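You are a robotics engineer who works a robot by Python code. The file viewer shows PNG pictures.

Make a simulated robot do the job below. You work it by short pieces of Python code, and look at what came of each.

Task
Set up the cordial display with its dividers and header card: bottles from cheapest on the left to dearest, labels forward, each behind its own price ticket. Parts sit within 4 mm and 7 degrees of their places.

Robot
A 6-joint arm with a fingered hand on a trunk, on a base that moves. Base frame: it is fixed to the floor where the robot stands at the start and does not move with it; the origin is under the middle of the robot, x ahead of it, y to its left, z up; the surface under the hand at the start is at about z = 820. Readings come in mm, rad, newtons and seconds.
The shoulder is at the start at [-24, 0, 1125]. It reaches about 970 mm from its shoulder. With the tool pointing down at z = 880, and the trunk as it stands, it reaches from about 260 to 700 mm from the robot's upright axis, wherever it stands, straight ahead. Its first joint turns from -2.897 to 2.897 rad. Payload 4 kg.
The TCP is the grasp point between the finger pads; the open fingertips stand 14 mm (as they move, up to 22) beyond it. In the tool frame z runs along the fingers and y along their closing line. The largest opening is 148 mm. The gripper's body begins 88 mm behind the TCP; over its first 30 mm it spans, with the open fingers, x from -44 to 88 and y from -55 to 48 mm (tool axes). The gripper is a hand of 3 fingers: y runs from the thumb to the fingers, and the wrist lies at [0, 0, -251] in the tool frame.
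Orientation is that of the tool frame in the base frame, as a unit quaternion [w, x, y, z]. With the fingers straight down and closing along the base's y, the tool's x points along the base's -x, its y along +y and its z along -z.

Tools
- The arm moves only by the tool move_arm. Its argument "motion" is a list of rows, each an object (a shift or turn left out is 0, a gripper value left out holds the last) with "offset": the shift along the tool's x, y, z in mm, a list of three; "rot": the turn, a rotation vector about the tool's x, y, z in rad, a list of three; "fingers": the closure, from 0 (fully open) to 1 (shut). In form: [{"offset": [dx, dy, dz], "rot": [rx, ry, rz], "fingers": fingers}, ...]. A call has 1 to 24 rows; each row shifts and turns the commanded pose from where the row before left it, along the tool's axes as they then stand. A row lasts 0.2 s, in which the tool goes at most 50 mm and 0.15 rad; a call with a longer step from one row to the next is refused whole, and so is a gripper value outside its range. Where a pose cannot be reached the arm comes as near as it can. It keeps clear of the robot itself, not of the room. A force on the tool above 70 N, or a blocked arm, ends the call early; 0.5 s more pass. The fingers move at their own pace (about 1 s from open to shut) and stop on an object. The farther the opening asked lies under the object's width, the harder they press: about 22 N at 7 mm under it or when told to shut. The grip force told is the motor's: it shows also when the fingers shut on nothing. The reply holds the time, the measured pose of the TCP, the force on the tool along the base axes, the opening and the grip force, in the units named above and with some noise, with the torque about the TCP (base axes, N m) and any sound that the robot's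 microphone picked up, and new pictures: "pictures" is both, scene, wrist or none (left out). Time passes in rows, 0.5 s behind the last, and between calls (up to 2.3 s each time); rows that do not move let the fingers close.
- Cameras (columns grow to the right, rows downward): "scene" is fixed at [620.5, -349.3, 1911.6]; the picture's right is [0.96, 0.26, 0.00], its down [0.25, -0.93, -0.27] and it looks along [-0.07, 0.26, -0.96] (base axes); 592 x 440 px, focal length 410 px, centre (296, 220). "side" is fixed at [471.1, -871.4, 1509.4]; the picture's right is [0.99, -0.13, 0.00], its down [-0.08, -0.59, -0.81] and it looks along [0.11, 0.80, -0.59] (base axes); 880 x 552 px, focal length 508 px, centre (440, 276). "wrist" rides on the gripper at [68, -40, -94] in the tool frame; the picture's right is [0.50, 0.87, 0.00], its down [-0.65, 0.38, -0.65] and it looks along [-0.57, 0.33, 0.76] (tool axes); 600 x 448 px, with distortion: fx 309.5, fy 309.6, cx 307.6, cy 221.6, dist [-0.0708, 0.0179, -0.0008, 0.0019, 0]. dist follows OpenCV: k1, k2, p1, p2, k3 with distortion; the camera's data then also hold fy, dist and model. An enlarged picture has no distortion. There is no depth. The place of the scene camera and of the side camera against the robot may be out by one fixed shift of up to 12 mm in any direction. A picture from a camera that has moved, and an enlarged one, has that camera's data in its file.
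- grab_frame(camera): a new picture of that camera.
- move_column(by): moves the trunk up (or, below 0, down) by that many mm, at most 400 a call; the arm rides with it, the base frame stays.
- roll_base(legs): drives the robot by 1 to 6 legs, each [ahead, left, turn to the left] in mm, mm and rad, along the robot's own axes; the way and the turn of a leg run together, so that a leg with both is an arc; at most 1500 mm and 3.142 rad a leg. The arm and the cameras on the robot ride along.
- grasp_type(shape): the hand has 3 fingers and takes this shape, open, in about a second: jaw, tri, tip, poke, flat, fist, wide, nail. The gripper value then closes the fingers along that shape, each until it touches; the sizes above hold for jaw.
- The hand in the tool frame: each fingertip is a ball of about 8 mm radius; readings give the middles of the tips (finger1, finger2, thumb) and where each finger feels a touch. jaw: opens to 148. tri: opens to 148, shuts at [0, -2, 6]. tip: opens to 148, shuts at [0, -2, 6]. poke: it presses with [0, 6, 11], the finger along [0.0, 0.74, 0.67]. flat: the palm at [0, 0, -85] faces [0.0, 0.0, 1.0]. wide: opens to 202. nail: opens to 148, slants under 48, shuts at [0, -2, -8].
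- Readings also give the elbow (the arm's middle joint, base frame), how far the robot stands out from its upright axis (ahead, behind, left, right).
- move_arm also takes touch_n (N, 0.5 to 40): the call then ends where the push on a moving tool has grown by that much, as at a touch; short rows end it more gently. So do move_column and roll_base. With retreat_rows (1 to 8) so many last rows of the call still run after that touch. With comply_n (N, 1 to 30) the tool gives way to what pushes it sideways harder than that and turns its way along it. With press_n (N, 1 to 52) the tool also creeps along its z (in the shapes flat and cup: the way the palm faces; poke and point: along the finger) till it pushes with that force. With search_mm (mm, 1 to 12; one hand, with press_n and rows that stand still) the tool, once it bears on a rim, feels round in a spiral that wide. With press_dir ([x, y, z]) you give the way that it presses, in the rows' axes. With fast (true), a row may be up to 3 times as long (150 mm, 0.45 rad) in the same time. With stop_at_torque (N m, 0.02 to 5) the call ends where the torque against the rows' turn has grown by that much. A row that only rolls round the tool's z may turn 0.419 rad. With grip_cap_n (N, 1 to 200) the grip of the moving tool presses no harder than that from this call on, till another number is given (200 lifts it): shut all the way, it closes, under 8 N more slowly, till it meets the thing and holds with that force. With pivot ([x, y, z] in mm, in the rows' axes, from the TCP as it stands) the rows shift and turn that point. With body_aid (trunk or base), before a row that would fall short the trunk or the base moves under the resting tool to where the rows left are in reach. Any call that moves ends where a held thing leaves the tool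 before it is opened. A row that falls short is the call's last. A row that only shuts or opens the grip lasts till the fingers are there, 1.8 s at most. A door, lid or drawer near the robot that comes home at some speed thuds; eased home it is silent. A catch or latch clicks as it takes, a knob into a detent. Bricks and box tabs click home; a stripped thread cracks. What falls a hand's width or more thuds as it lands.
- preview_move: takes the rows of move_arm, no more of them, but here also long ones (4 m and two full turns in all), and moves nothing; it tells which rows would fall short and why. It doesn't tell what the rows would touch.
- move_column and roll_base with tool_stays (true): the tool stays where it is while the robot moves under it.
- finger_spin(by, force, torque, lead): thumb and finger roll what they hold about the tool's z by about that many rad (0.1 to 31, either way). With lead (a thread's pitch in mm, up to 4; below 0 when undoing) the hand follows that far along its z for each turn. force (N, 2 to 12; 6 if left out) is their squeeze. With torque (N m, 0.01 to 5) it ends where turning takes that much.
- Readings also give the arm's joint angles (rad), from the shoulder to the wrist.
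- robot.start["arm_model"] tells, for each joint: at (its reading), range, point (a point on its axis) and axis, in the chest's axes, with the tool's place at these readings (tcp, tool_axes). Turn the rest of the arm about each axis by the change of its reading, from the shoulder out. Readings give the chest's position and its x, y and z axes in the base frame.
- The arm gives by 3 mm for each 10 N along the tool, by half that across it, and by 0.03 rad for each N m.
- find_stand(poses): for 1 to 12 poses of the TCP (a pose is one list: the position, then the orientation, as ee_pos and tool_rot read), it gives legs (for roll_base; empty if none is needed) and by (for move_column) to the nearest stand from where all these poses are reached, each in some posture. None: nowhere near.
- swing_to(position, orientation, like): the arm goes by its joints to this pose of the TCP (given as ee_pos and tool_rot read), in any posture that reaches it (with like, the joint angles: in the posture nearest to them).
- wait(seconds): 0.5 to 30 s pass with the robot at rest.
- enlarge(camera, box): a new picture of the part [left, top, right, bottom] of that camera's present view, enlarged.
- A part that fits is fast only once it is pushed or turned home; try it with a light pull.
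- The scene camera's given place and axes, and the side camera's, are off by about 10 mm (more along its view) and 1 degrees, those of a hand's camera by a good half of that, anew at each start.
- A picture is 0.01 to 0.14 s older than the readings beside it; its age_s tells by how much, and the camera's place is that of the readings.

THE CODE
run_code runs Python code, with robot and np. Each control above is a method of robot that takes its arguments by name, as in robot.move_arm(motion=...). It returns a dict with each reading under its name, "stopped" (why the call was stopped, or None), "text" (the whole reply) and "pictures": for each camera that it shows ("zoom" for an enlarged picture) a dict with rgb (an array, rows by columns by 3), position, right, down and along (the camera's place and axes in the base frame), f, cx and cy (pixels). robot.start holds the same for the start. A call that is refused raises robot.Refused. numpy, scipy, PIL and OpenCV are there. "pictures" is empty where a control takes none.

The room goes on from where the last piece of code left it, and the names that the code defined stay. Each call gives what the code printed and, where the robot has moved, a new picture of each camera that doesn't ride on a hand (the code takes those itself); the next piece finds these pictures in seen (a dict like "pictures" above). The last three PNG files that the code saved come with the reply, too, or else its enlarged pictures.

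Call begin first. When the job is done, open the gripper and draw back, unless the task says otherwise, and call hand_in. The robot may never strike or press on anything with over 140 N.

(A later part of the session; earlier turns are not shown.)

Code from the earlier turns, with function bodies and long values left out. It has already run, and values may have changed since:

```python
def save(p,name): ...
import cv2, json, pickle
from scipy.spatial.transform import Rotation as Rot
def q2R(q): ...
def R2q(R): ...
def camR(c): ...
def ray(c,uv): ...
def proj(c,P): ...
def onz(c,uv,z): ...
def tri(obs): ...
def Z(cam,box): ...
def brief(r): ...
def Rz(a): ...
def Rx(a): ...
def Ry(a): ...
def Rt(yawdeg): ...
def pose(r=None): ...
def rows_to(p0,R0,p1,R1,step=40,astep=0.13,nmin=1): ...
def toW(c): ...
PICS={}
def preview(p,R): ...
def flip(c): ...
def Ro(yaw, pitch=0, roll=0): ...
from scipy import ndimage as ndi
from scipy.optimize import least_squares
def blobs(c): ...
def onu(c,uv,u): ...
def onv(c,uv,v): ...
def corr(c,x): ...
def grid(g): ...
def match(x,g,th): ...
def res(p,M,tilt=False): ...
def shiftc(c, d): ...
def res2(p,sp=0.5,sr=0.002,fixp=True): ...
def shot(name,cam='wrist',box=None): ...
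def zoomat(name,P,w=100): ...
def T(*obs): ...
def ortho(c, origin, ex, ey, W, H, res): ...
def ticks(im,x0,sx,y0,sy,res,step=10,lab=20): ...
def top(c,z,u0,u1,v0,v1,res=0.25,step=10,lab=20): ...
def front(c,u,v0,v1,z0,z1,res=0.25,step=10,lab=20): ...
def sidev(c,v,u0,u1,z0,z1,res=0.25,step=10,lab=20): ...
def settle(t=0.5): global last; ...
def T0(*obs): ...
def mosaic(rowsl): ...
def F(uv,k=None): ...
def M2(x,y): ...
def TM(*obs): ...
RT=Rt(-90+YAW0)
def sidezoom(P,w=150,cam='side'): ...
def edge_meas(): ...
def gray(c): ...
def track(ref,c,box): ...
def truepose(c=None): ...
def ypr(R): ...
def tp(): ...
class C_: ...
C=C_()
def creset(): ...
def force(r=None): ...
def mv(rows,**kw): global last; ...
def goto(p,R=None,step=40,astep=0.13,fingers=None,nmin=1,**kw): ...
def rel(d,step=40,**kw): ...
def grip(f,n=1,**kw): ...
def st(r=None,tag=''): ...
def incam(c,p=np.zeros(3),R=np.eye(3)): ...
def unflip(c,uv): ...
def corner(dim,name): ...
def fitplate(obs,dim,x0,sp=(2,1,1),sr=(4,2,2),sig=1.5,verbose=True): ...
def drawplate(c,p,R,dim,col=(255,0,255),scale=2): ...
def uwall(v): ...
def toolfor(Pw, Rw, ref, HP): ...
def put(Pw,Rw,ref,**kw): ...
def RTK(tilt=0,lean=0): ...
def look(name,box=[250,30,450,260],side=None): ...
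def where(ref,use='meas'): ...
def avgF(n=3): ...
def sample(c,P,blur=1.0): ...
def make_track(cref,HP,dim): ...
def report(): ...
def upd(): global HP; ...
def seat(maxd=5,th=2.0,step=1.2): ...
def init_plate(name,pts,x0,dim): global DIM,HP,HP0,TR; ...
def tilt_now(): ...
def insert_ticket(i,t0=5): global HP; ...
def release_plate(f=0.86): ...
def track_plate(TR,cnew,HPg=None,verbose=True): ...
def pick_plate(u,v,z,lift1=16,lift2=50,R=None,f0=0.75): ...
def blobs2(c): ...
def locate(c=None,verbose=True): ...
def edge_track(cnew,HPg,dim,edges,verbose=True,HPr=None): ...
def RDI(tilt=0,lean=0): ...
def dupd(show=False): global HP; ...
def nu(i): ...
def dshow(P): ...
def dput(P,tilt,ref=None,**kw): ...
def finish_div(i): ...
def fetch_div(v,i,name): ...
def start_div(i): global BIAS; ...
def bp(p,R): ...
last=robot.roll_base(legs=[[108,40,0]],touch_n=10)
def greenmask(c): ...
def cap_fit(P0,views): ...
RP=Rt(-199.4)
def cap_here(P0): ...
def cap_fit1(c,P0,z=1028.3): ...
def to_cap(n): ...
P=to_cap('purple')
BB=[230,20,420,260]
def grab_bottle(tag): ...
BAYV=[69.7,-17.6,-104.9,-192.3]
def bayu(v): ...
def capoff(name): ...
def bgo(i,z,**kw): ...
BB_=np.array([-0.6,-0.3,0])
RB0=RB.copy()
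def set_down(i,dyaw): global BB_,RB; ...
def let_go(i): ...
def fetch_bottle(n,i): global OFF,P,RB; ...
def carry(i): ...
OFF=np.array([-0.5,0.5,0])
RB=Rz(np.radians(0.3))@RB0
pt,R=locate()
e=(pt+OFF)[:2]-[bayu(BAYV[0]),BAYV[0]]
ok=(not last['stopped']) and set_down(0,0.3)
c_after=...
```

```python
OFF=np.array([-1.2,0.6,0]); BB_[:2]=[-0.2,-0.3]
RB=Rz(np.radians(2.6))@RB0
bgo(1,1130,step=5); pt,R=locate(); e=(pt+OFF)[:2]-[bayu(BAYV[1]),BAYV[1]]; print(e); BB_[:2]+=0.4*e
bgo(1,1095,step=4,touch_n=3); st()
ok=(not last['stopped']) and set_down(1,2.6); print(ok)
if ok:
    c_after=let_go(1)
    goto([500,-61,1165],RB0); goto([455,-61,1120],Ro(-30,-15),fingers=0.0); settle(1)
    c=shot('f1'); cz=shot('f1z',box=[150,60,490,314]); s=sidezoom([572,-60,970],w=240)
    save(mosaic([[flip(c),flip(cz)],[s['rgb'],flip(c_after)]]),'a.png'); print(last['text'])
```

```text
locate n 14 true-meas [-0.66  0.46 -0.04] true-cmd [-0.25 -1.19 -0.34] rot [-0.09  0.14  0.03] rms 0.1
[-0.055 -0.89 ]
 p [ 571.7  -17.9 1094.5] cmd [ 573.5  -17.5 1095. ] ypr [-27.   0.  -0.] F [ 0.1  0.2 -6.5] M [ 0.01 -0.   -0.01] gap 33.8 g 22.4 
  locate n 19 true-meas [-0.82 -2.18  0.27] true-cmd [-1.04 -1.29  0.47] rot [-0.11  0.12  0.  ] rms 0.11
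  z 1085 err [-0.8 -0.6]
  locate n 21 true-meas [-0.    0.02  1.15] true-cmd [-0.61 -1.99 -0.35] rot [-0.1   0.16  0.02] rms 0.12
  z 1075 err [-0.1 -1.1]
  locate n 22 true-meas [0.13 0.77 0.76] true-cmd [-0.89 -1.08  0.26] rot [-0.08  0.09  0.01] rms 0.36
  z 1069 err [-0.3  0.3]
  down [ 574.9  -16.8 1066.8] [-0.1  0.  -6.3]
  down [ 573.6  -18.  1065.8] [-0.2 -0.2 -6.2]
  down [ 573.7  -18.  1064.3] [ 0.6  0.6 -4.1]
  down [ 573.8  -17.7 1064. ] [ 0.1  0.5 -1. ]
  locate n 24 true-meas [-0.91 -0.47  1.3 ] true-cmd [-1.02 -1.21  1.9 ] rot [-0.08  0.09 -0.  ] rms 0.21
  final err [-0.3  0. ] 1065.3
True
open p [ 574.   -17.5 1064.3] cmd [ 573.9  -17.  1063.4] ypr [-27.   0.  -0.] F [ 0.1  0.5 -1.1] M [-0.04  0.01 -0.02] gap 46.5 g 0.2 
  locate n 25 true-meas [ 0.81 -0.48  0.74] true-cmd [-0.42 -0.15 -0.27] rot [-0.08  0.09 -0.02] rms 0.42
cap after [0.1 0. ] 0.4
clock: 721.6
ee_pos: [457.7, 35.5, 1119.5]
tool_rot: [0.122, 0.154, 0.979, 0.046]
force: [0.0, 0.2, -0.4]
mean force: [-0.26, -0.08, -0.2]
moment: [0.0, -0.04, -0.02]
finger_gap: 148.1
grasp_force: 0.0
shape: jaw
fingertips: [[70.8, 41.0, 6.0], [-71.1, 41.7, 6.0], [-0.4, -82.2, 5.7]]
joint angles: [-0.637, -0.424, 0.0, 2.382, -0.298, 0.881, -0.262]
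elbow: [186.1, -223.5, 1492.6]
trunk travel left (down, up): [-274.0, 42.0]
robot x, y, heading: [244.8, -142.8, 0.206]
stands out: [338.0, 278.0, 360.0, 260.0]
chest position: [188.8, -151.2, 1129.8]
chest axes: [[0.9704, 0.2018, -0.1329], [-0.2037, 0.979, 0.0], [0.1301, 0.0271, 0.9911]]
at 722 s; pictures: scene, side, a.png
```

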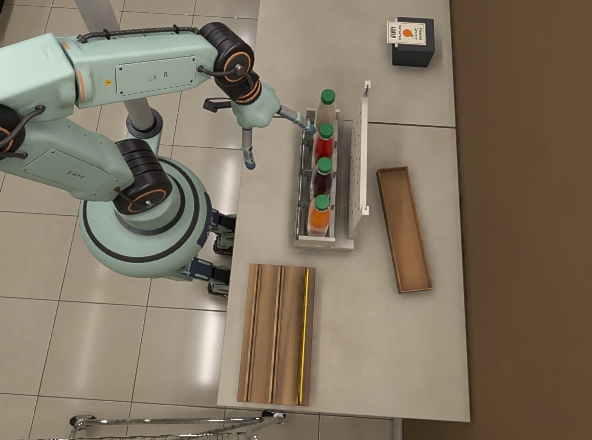

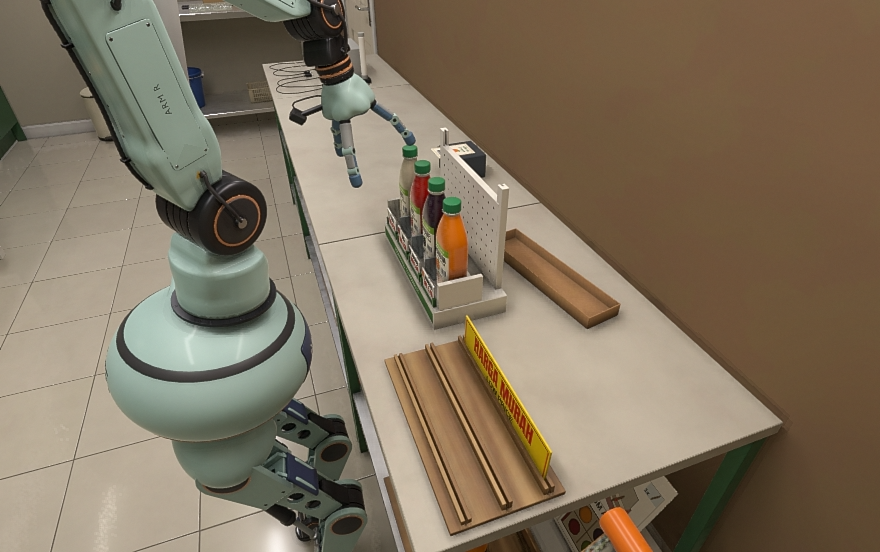

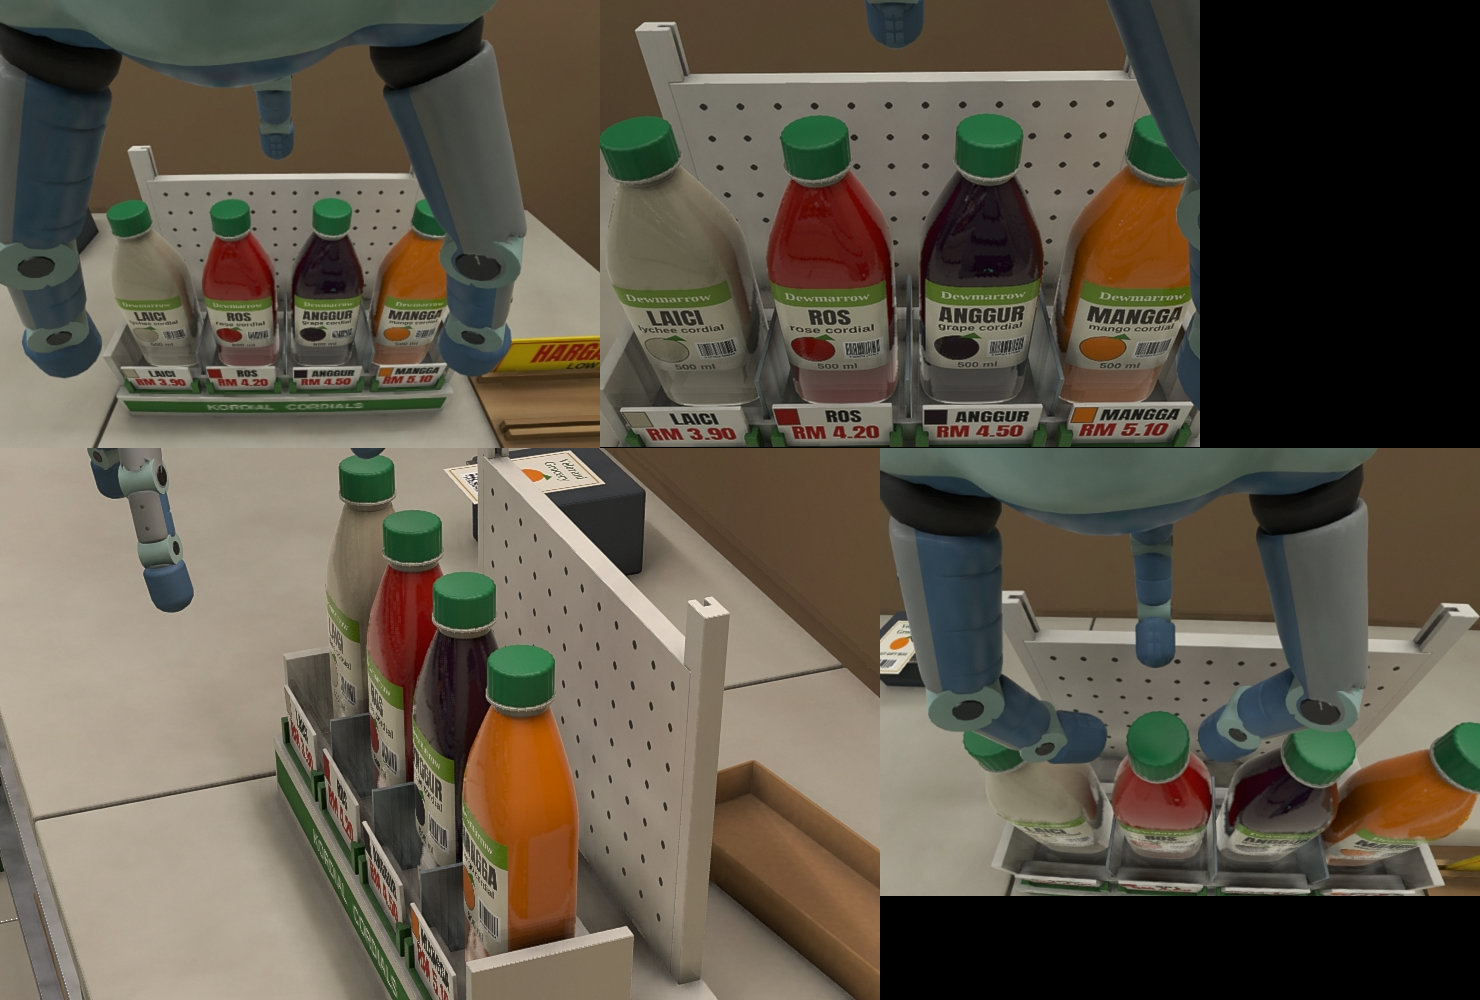

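```python
goto([470,-200,1160],Rt(-30)); goto([490,-380,1100],Rt(-30)); goto([490,-465,1000],Rt(-30)); settle(1)
shot('m0'); 
goto([520,-610,970],Rt(-30)); settle(1); shot('m1'); zoomat('m1z',[555,-612,900],100)
goto([560,-540,970],Rt(-90)); settle(1); shot('m2'); zoomat('m2z',[555,-612,900],100)
goto([520,-400,1000],Rt(-30)); goto([480,-350,1000],Rt(-30)); settle(1); shot('m3'); zoomat('m3z',[555,-317,900],100)
goto([545,-400,1000],Rt(0),fingers=0.6); settle(1); shot('m4'); zoomat('m4z',[555,-317,900],100)
save(mosaic([[flip(PICS[k]) for k in ['m3z','m1z','m0']],[flip(PICS[k]) for k in ['m4z','m2z','m2']]]),'a.png')
```

```text
at 738 s; pictures: scene, side, a.png
```

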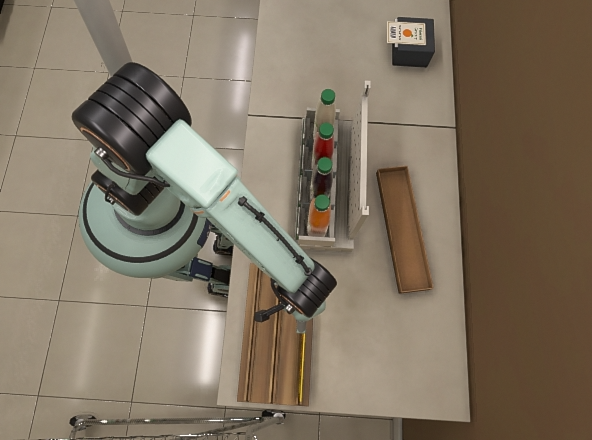

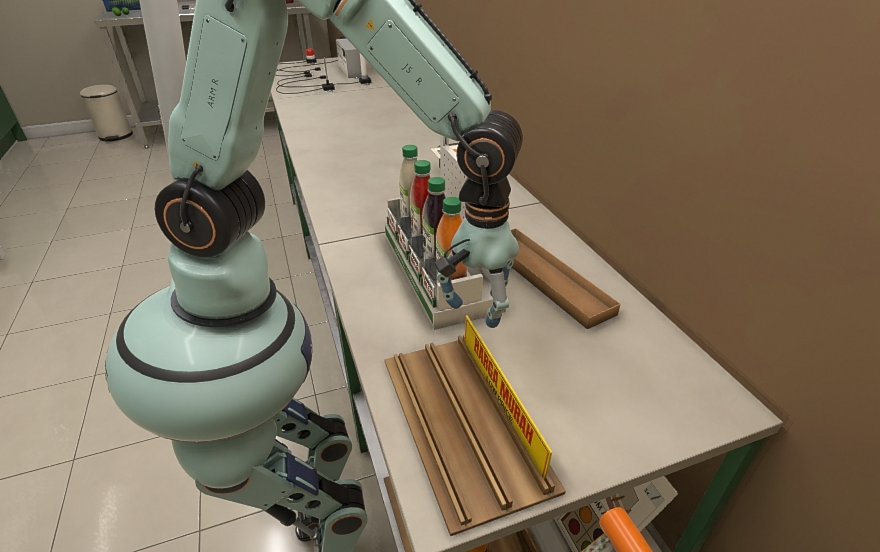

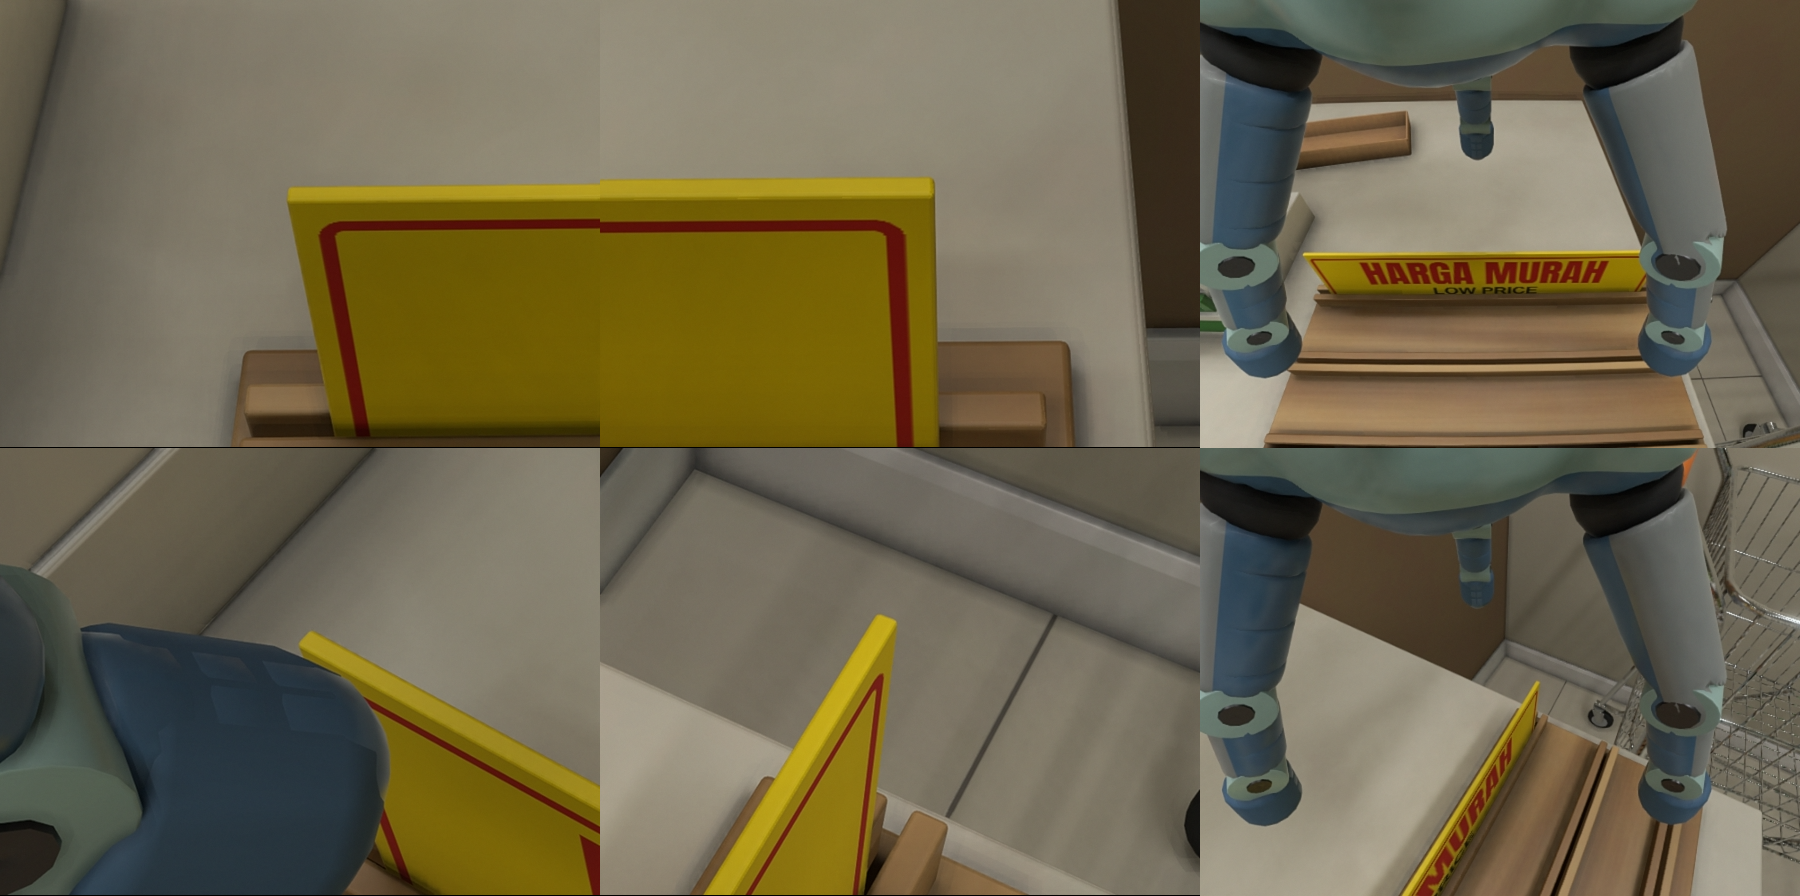

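```python
def TF(*obs):
    P,e=tri([(PICS[k],unflip(PICS[k],uv)) for k,uv in obs]); return np.round(P,1),e
print('L back',TF(('m3z',(289,187)),('m4z',(311,631-448))))
print('L front',TF(('m3z',(288,202)),('m4z',(299,643-448))))
print('R back',TF(('m1z',(934-600,178)),('m2z',(879-600,614-448))))
print('R front',TF(('m1z',(935-600,198)),('m2z',(897-600,620-448))))
for k,uv in [('m3z',(289,187)),('m3z',(288,202)),('m4z',(311,183)),('m4z',(299,195)),('m1z',(334,178)),('m1z',(335,198)),('m2z',(279,166)),('m2z',(297,172)),('m0',(103,253)),('m0',(400,251))]:
    print(k,onz(PICS[k],unflip(PICS[k],uv),902.5).round(1))
```

```text
L back (array([ 559.4, -315.2,  901.8]), [0.18, 0.18])
L front (array([ 557. , -315.2,  901.7]), [0.01, 0.01])
R back (array([ 559.8, -616.5,  902.4]), [0.49, 0.49])
R front (array([ 557.3, -616.7,  902.2]), [0.67, 0.67])
m3z [ 559.  -315.2  902.5]
m3z [ 556.3 -315.3  902.5]
m4z [ 558.9 -315.8  902.5]
m4z [ 556.7 -315.7  902.5]
m1z [ 559.1 -616.3  902.5]
m1z [ 556.4 -616.4  902.5]
m2z [ 560.2 -616.8  902.5]
m2z [ 557.8 -617.   902.5]
m0 [ 556.  -315.7  902.5]
m0 [ 557.4 -559.9  902.5]
at 738 s; pictures: none, as the robot has not moved
```

```python
c=PICS['r5']; print('r5 ends',onz(c,(462,124),902.5).round(1),onz(c,(231,307),902.5).round(1))
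goto([490,-440,1000],Rt(-30),fingers=0.0); goto([440,-466,960],Rt(-30)); settle(1)
c=shot('m5'); c5=shot('m5z',box=[130,130,520,421])
goto([500,-466,1000],Rt(-60),fingers=0.75); goto([558,-466,960],RT); goto([558,-466,935],RT,step=10); settle(1)
c6=shot('m6'); c6z=shot('m6z',box=[230,30,470,290])
save(mosaic([[flip(c),flip(c5)],[flip(c6),flip(c6z)],[top(c6z,902.3,540,575,-530,-390,0.12,2,10)]]),'a.png')
```

```text
r5 ends [ 555.4 -319.4  902.5] [ 558.5 -614.3  902.5]
at 747 s; pictures: scene, side, a.png
```

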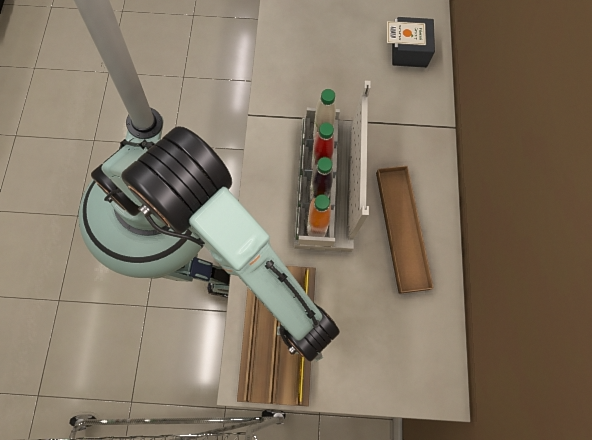

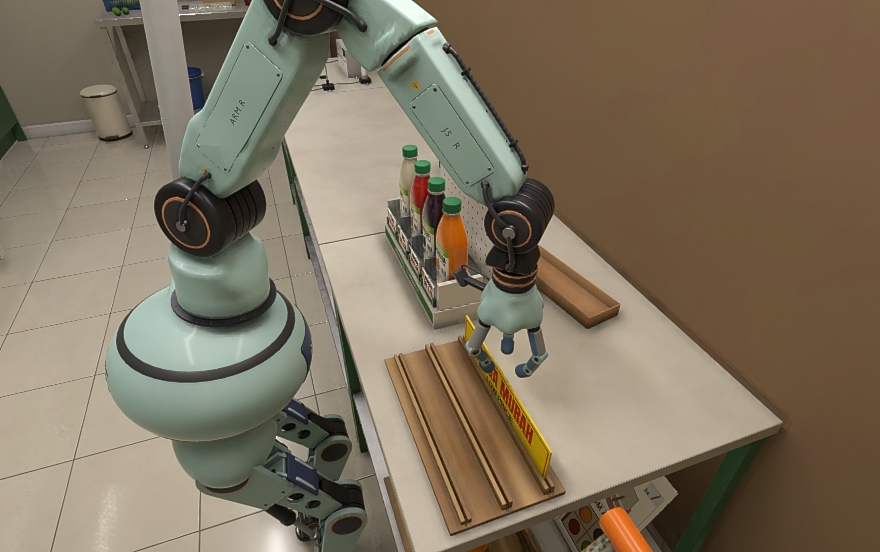

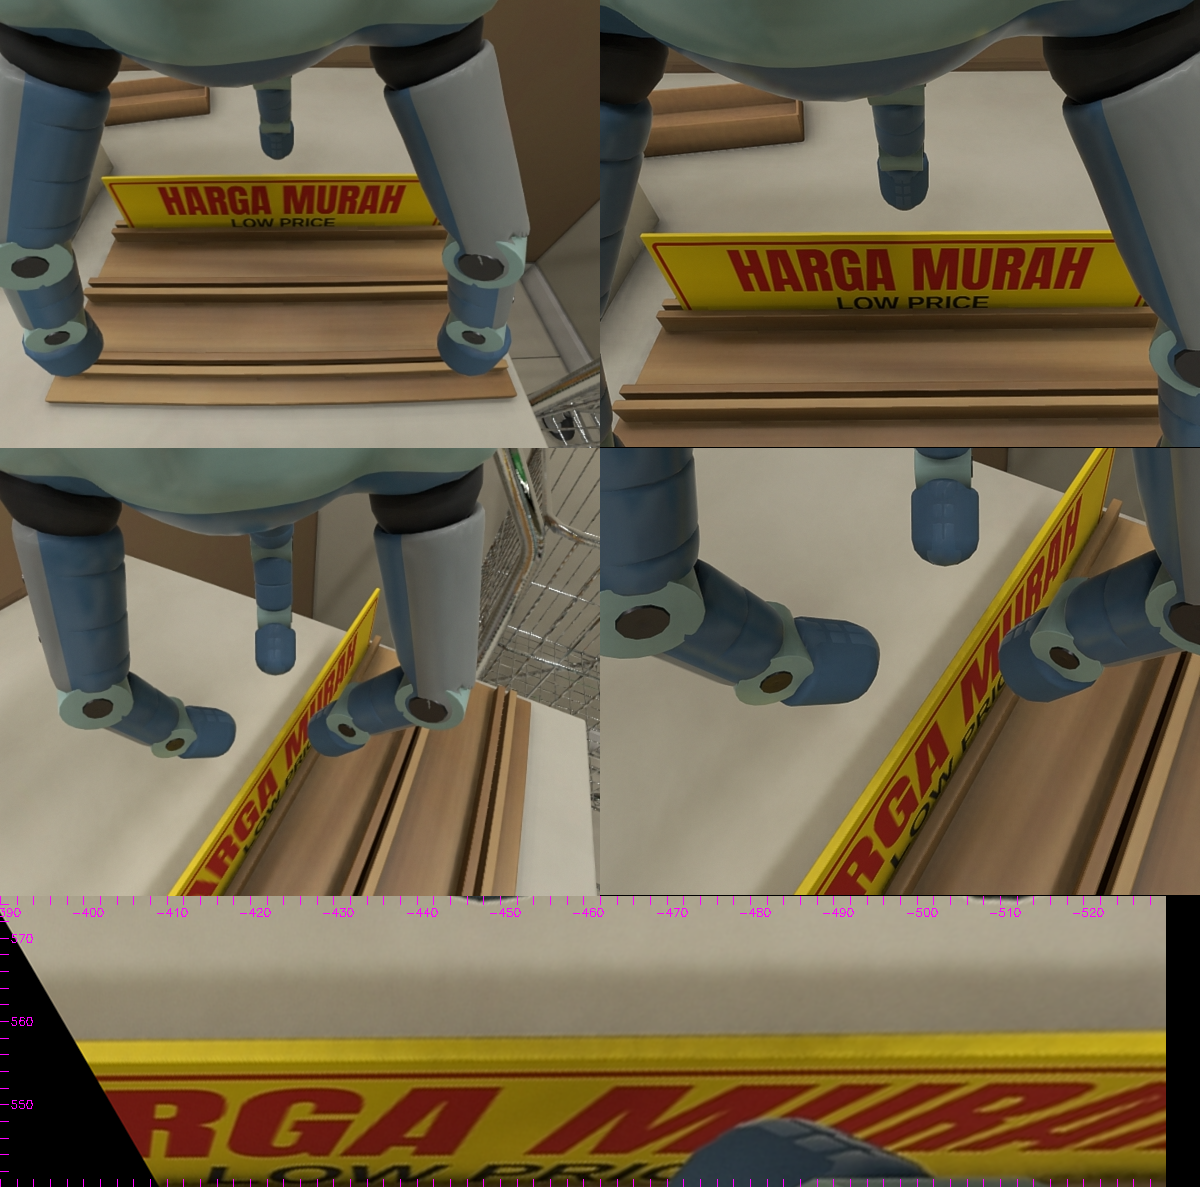

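```python
goto([557,-466.3,912],RT,step=8); goto([557,-466.3,886.5],RT,step=5,touch_n=4); st(tag='at')
HB=[230,0,500,300]
shot('n0'); shot('n0z',box=HB)
if not last['stopped']:
    grip(0.85); grip(1.0,3); st(tag='shut'); print(last['fingertips'],[l for l in last['text'].split('\n') if 'touch' in l])
    shot('n1z',box=HB)
    rel([0,0,24],step=3); print(avgF()); rel([0,0,40],step=8); settle(); st(); 
    c=shot('n2'); cz=shot('n2z',box=HB)
    s=sidezoom(C.p+[0,0,-25],w=260)
    save(mosaic([[flip(c),flip(cz),flip(PICS['n1z'])],[s['rgb']]]),'a.png')
```

```text
at p [ 558.6 -466.2  886.3] cmd [ 557.2 -466.3  886.5] ypr [-89.6   0.   -0. ] F [ 0.1 -0.1 -0.7] M [-0.03 -0.01  0.  ] gap 38.4 g 0.1 
shut p [ 558.4 -466.2  886.1] cmd [ 557.2 -466.3  886.5] ypr [-89.6   0.   -0. ] F [-0.2  0.   0.1] M [ 0.02  0.05 -0.04] gap 1.8 g 21.9 
[[5.3, 3.4, 5.0], [-4.4, 4.1, 5.7], [0.4, -9.5, 6.4]] ['touch: [-, -, [0.2, -4.6, 6.1]]']
[-0.2  0.  -0.5]
 p [ 557.8 -466.6  949.6] cmd [ 557.3 -466.4  950.3] ypr [-89.7   0.   -0. ] F [-0.2 -0.3 -0.4] M [-0.   -0.01 -0.04] gap 1.8 g 21.3
at 757 s; pictures: scene, side, a.png
```

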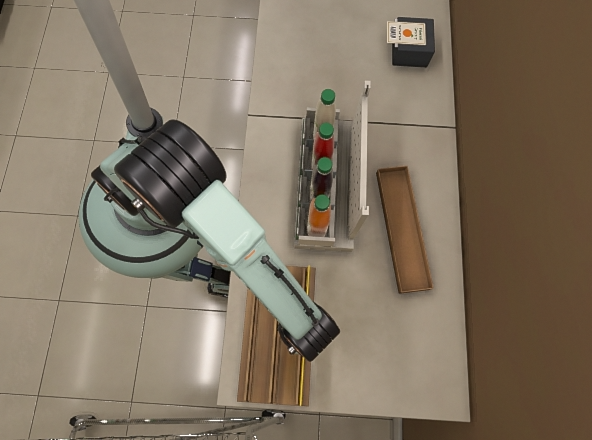

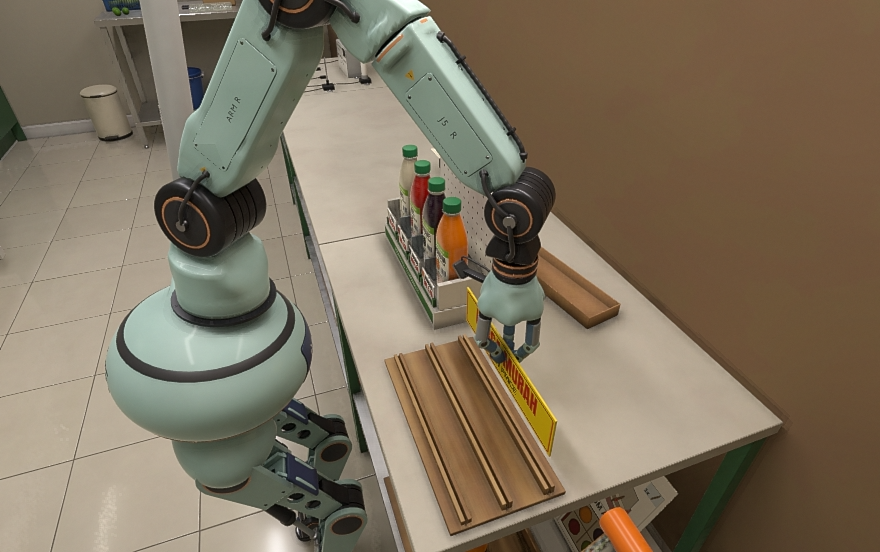

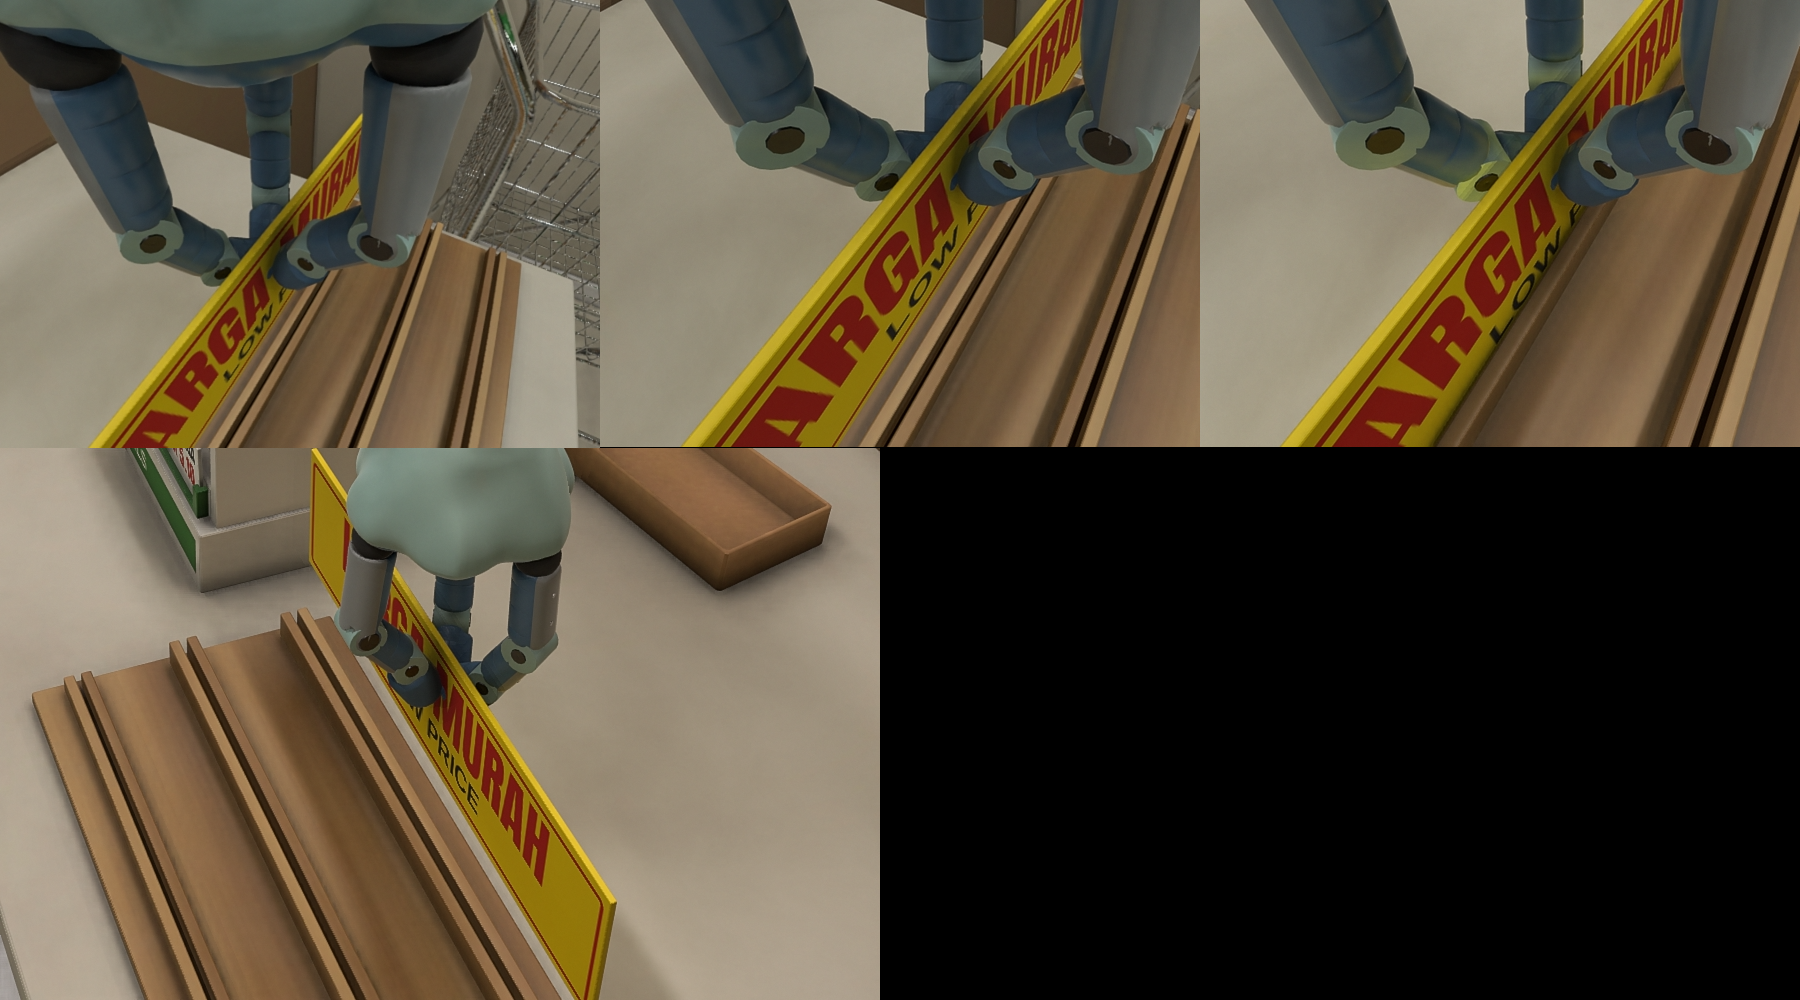

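```python
HD=(296.5,73.3,2.7); DIM=HD
def yedge_track(cnew,HPg,HPr,verbose=True):
    c=incam(cnew); p0,R0=HPr; piv=np.array([0,-2,6.]); L,H,t=HD
    def pose_(x):
        Rd=Rot.from_rotvec(x[3:]).as_matrix(); return piv+Rd@(p0-piv)+x[:3],Rd@R0
    x=np.zeros(6); Rd=HPg[1]@R0.T; x[3:]=Rot.from_matrix(Rd).as_rotvec(); x[:3]=HPg[0]-piv-Rd@(p0-piv)
    im=cv2.GaussianBlur(c['rgb'].astype(np.float32),(0,0),0.7); Y=(im[...,0]+im[...,1]-2*im[...,2])/(im.sum(-1)+30)
    xs_=np.r_[np.arange(-62,60,1.5)]; xb=np.r_[np.arange(-5,70,1.5),np.arange(-135,-90,2.)]
    P=np.vstack([np.c_[xs_,np.full(len(xs_),t/2),np.full(len(xs_),-H)],np.c_[xb,np.full(len(xb),-t/2),0*xb]])
    for rng in [20,10,5,3]:
        p,R=pose_(x); uv=proj(c,p+P@R.T); tn=proj(c,p+(P+[0.2,0,0])@R.T)-uv; tn/=np.linalg.norm(tn,axis=1)[:,None]
        nn=np.c_[-tn[:,1],tn[:,0]]; cen=proj(c,p+np.c_[P[:,0],0*P[:,0],np.full(len(P),-H/2)]@R.T)
        nn*=np.sign(((uv-cen)*nn).sum(1))[:,None]
        s_=np.arange(-rng,rng+.01,0.25); Q=uv[:,None]+s_[None,:,None]*nn[:,None]
        I=ndi.map_coordinates(Y,[Q[...,1],Q[...,0]],order=1,mode='nearest')
        gm=-np.gradient(I,axis=1); j=gm.argmax(1); w=(gm.max(1)>0.02)&(uv[:,0]>3)&(uv[:,0]<596)&(uv[:,1]>3)&(uv[:,1]<443); tgt=uv+s_[j][:,None]*nn; xs=x.copy()
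        def f(dx):
            xx=xs+dx; p,R=pose_(xx)
            return np.r_[(((proj(c,p+P@R.T)-tgt)*nn).sum(1))[w]/1.0,xx[:3]/np.array([.05,.1,.15]),xx[3:]/np.radians([3,3,2])]
        s=least_squares(f,np.zeros(6),loss='cauchy',f_scale=1+rng/6,x_scale=[1,1,1,.03,.03,.03]); x=xs+s.x
    if verbose: print('  in-hand change',x[:3].round(2),np.degrees(x[3:]).round(2),'n',w.sum(),'err',np.median(np.abs(s.fun[:-6])).round(2))
    return pose_(x)
HP0=(np.array([0,-2.0,57.3]),np.eye(3))
yedge_track(PICS['n1z'],HP0,HP0); HP=yedge_track(PICS['n2z'],HP0,HP0); print(HP[0])
goto([570,-466,1060],RT,step=20); goto([600,-420,1200],RT,step=20); goto([663,-61,1200],RT,step=20); goto([663,-61,1165],RT,step=8); settle(1); st()
def hshow():
    c=shot('n3'); cz=shot('n3z',box=HB)
    a=sidezoom([660,86,1092],w=50); PICS['sL']=a; b=sidezoom([662,-208,1092],w=60); PICS['sR']=b
    d=sidezoom([660,86,1092],w=45,cam='scene'); PICS['tL']=d; e=sidezoom([662,-208,1092],w=45,cam='scene'); PICS['tR']=e
    save(mosaic([[a['rgb'],b['rgb']],[d['rgb'],e['rgb'],flip(cz)]]),'a.png')
hshow(); HP=yedge_track(PICS['n3z'],HP,HP0); pt,R=locate(PICS['n3'])
```

```text
in-hand change [ 0.    1.31 -0.02] [-0.72 -0.65 -0.03] n 139 err 0.46
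  in-hand change [ 0.    0.81 -0.03] [-0.46 -0.08 -0.25] n 142 err 0.49
[-0.072 -0.774 57.271]
 p [ 662.2  -60.9 1166.2] cmd [ 662.7  -61.  1165.3] ypr [-89.6  -0.    0. ] F [-0.2 -0.1 -0.6] M [-0.02  0.04 -0.02] gap 1.7 g 21.9 
  in-hand change [-0.    0.76 -0.03] [-1.3   1.14 -0.16] n 145 err 0.65
numpy/_core/fromnumeric.py:3860: RuntimeWarning: Mean of empty slice.
  return _methods._mean(a, axis=axis, dtype=dtype,
numpy/_core/_methods.py:144: RuntimeWarning: invalid value encountered in scalar divide
  ret = ret.dtype.type(ret / rcount)
  locate n 0 true-meas [0. 0. 0.] true-cmd [-0.49  0.11  0.87] rot [0. 0. 0.] rms nan
at 767 s; pictures: scene, side, a.png
```

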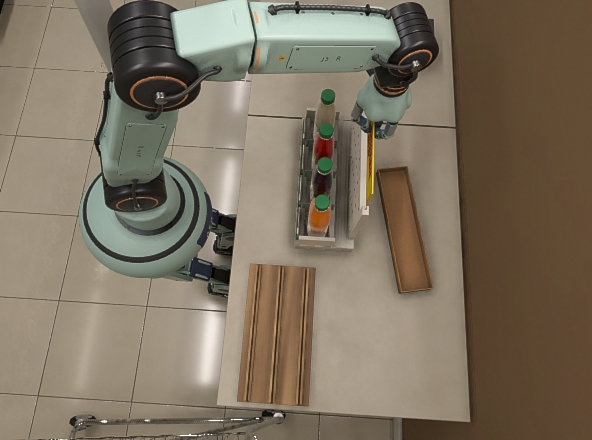

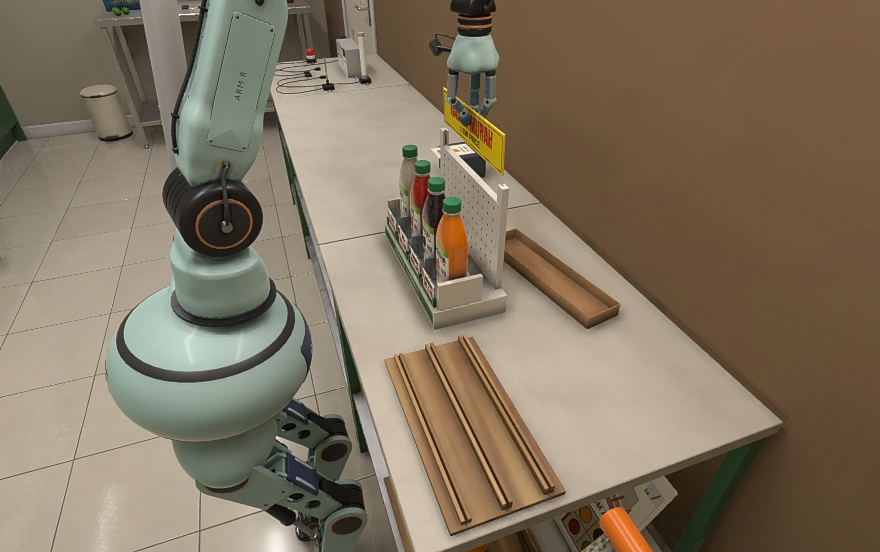

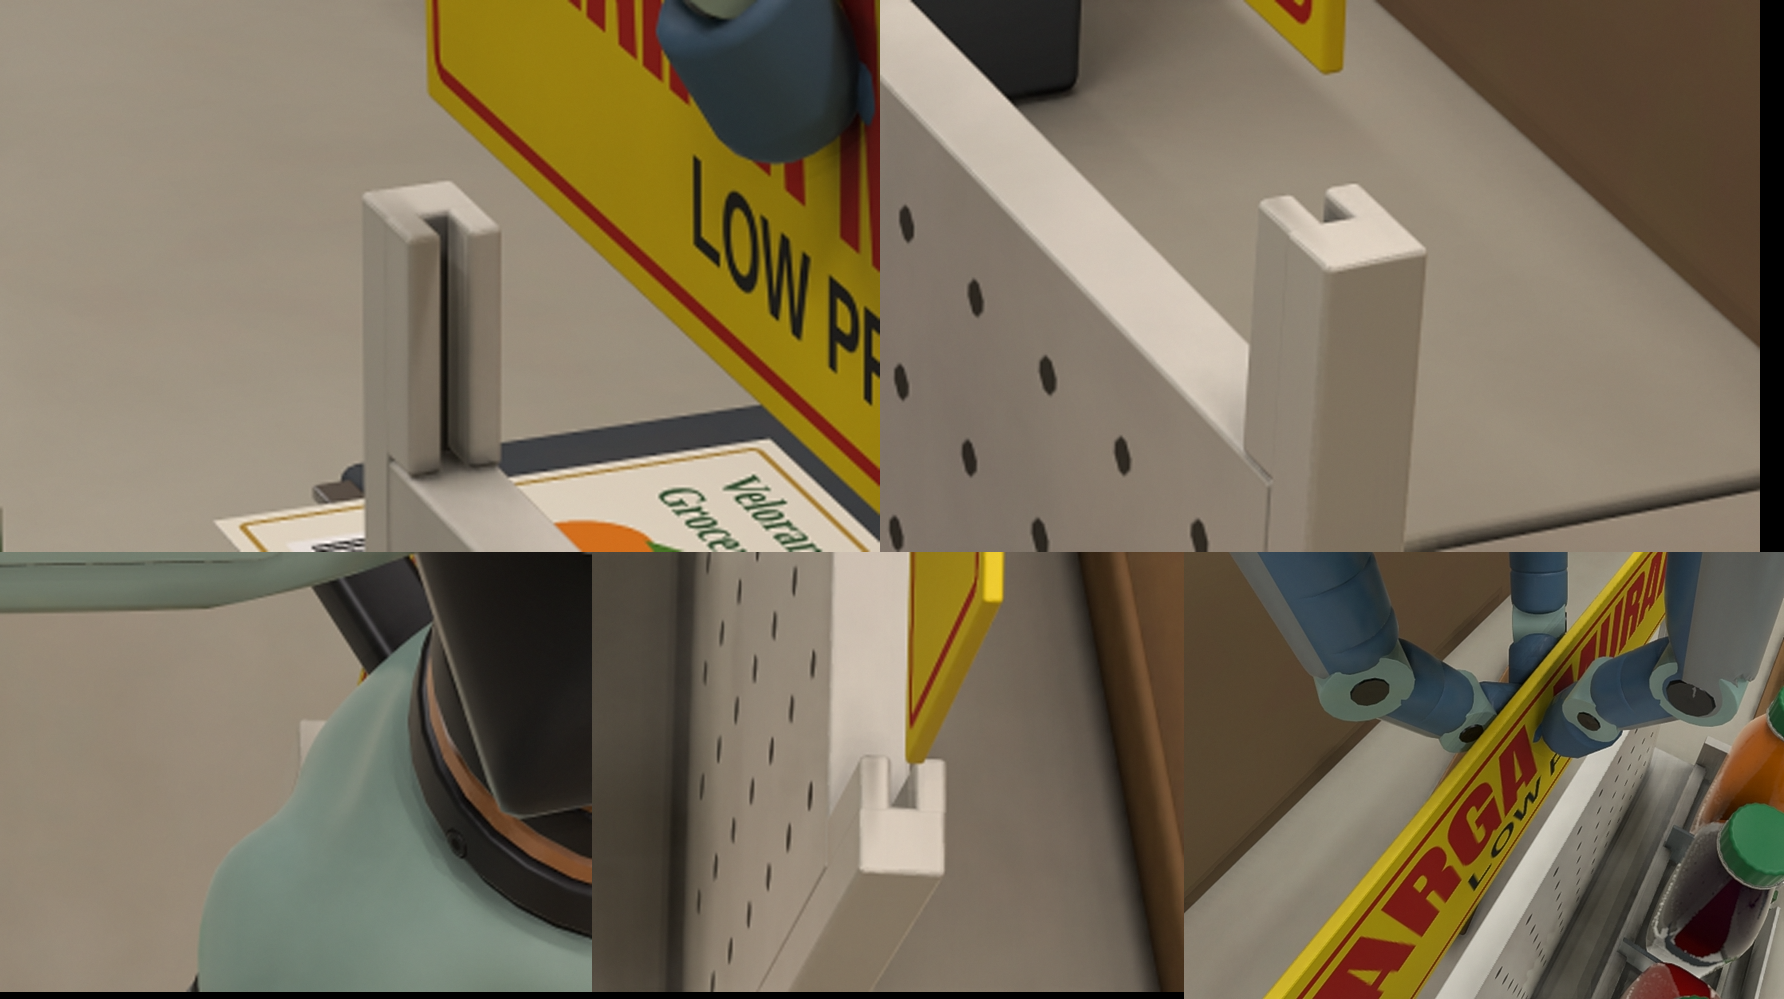

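```python
gR,e=tri([(PICS['sR'],(459,221)),(PICS['tR'],(312.5,256))]); print('groove end R',gR,e)
hR,e=tri([(PICS['sR'],(454,71)),(PICS['tR'],(323,210))]); print('hdr R',hR,e,'diff',hR-gR)
gL=onz(PICS['sL'],(431,212),gR[2]); print('groove end L',gL,np.linalg.norm(gL-gR),np.degrees(np.arctan2(gR[0]-gL[0],gL[1]-gR[1])))
gL=onv(PICS['sL'],(431,212),gR[1]+298.5); print('groove end L',gL)
def left_from(uv,hR,L=296.5):
    p=onv(PICS['sL'],uv,hR[1]+L); return p+[1.35,0,0]
hL=left_from((429,94),hR); print('hdr L',hL,'diff',hL-gL)
DIM=HD; report()
```

```text
groove end R [ 661.169 -216.606 1102.991] [2.17, 2.17]
hdr R [ 659.604 -215.16  1122.474] [2.16, 2.16] diff [-1.565  1.446 19.484]
groove end L [ 656.982   82.064 1102.991] 298.6992729271511 0.8030854106161648
groove end L [ 656.92    81.894 1103.058]
hdr L [ 657.681   81.34  1119.92 ] diff [ 0.761 -0.554 16.862]
  plate tilt -1.2 lean -1.3 yaw 0.6 near [ 661.9   88.4 1112. ] far [ 665. -208. 1106.]
at 767 s; pictures: none, as the robot has not moved
```

```python
def feat(c):
    im=c['rgb'].astype(np.float32); s=im.sum(-1)+30
    return np.dstack([(im[...,0]+im[...,1]-2*im[...,2])/s,(im[...,0]-im[...,1])/s]).astype(np.float32)
TEMPL={}
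def mk(k,uv,box):
    x0,y0,x1,y1=box; TEMPL[k]=(feat(PICS[k])[y0:y1,x0:x1].copy(),np.array(uv,float)-[x0,y0])
mk('sL',(429,94),(412,20,490,100)); mk('sR',(454,71),(385,0,480,60)); mk('tR',(323,210),(305,110,375,195))
def find(k):
    t,o=TEMPL[k]; m=cv2.matchTemplate(feat(PICS[k]),t,cv2.TM_SQDIFF); j,i=np.unravel_index(m.argmin(),m.shape)
    j=min(max(j,1),m.shape[0]-2); i=min(max(i,1),m.shape[1]-2)
    dx=(m[j,i-1]-m[j,i+1])/(2*(m[j,i-1]-2*m[j,i]+m[j,i+1])); dy=(m[j-1,i]-m[j+1,i])/(2*(m[j-1,i]-2*m[j,i]+m[j+1,i]))
    return np.array([i+dx,j+dy])+o
def hmeas(show=False):
    PICS['sL']=sidezoom([660,86,1092],w=50); PICS['sR']=sidezoom([662,-208,1092],w=60); PICS['tR']=sidezoom([662,-208,1092],w=45,cam='scene')
    uv={k:find(k) for k in TEMPL}
    hR,e=tri([(PICS['sR'],uv['sR']),(PICS['tR'],uv['tR'])]); hL=left_from(uv['sL'],hR)
    print('   R',(hR-gR).round(1),'L',(hL-gL).round(1),'tri',e[0])
    if show:
        ims=[]
        for k in ['sL','sR','tR']:
            im=PICS[k]['rgb'].copy(); cv2.drawMarker(im,tuple(np.round(uv[k]).astype(int).tolist()),(255,0,255),0,8,1); ims.append(im)
        save(mosaic([[ims[0][:,200:750],ims[1][:,200:750],ims[2]]]),'a.png')
    return hR-gR,hL-gL
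def hmove(d,dyaw=0,dtilt=0,**kw):
    cR=C.p+C.R@np.array([-148.25,-2,57.3]); Rd=Rz(np.radians(dyaw))@Rx(np.radians(dtilt))  # dtilt>0 raises the left end
    return goto(cR+Rd@(C.p-cR)+np.array(d,float),Rd@C.R,**kw)
r_,l_=hmeas()
def hgoal(r_,l_,Rg,lu,ldz,gain=1,**kw):
    d=np.array(Rg)-r_; d[:2]*=gain
    dyaw=-np.degrees(((lu-Rg[0])-(l_[0]-r_[0]))/296.5); dt=np.degrees((ldz-(l_[2]-r_[2]))/296.5)
    print('  move',d.round(1),round(dyaw,2),round(dt,2))
    return hmove(d,dyaw,dt,**kw)
hgoal(r_,l_,[0,3.5,10],0,7,step=3,astep=0.01); settle(); r_,l_=hmeas()
hgoal(r_,l_,[0,3.5,3],0,7,gain=0.6,step=2,astep=0.01); settle(); r_,l_=hmeas(True)
```

```text
R [-1.6  1.4 19.5] L [ 0.8 -0.6 16.9] tri 2.14
  move [ 1.6  2.1 -9.5] 0.45 1.86
   R [-1.6  2.5  9.9] L [ 0.9  0.5 15. ] tri 2.22
  move [ 1.   0.6 -6.9] 0.48 0.37
   R [-1.2  2.4  3.4] L [-1.2  0.4 10.8] tri 2.25
at 770 s; pictures: scene, side, a.png
```

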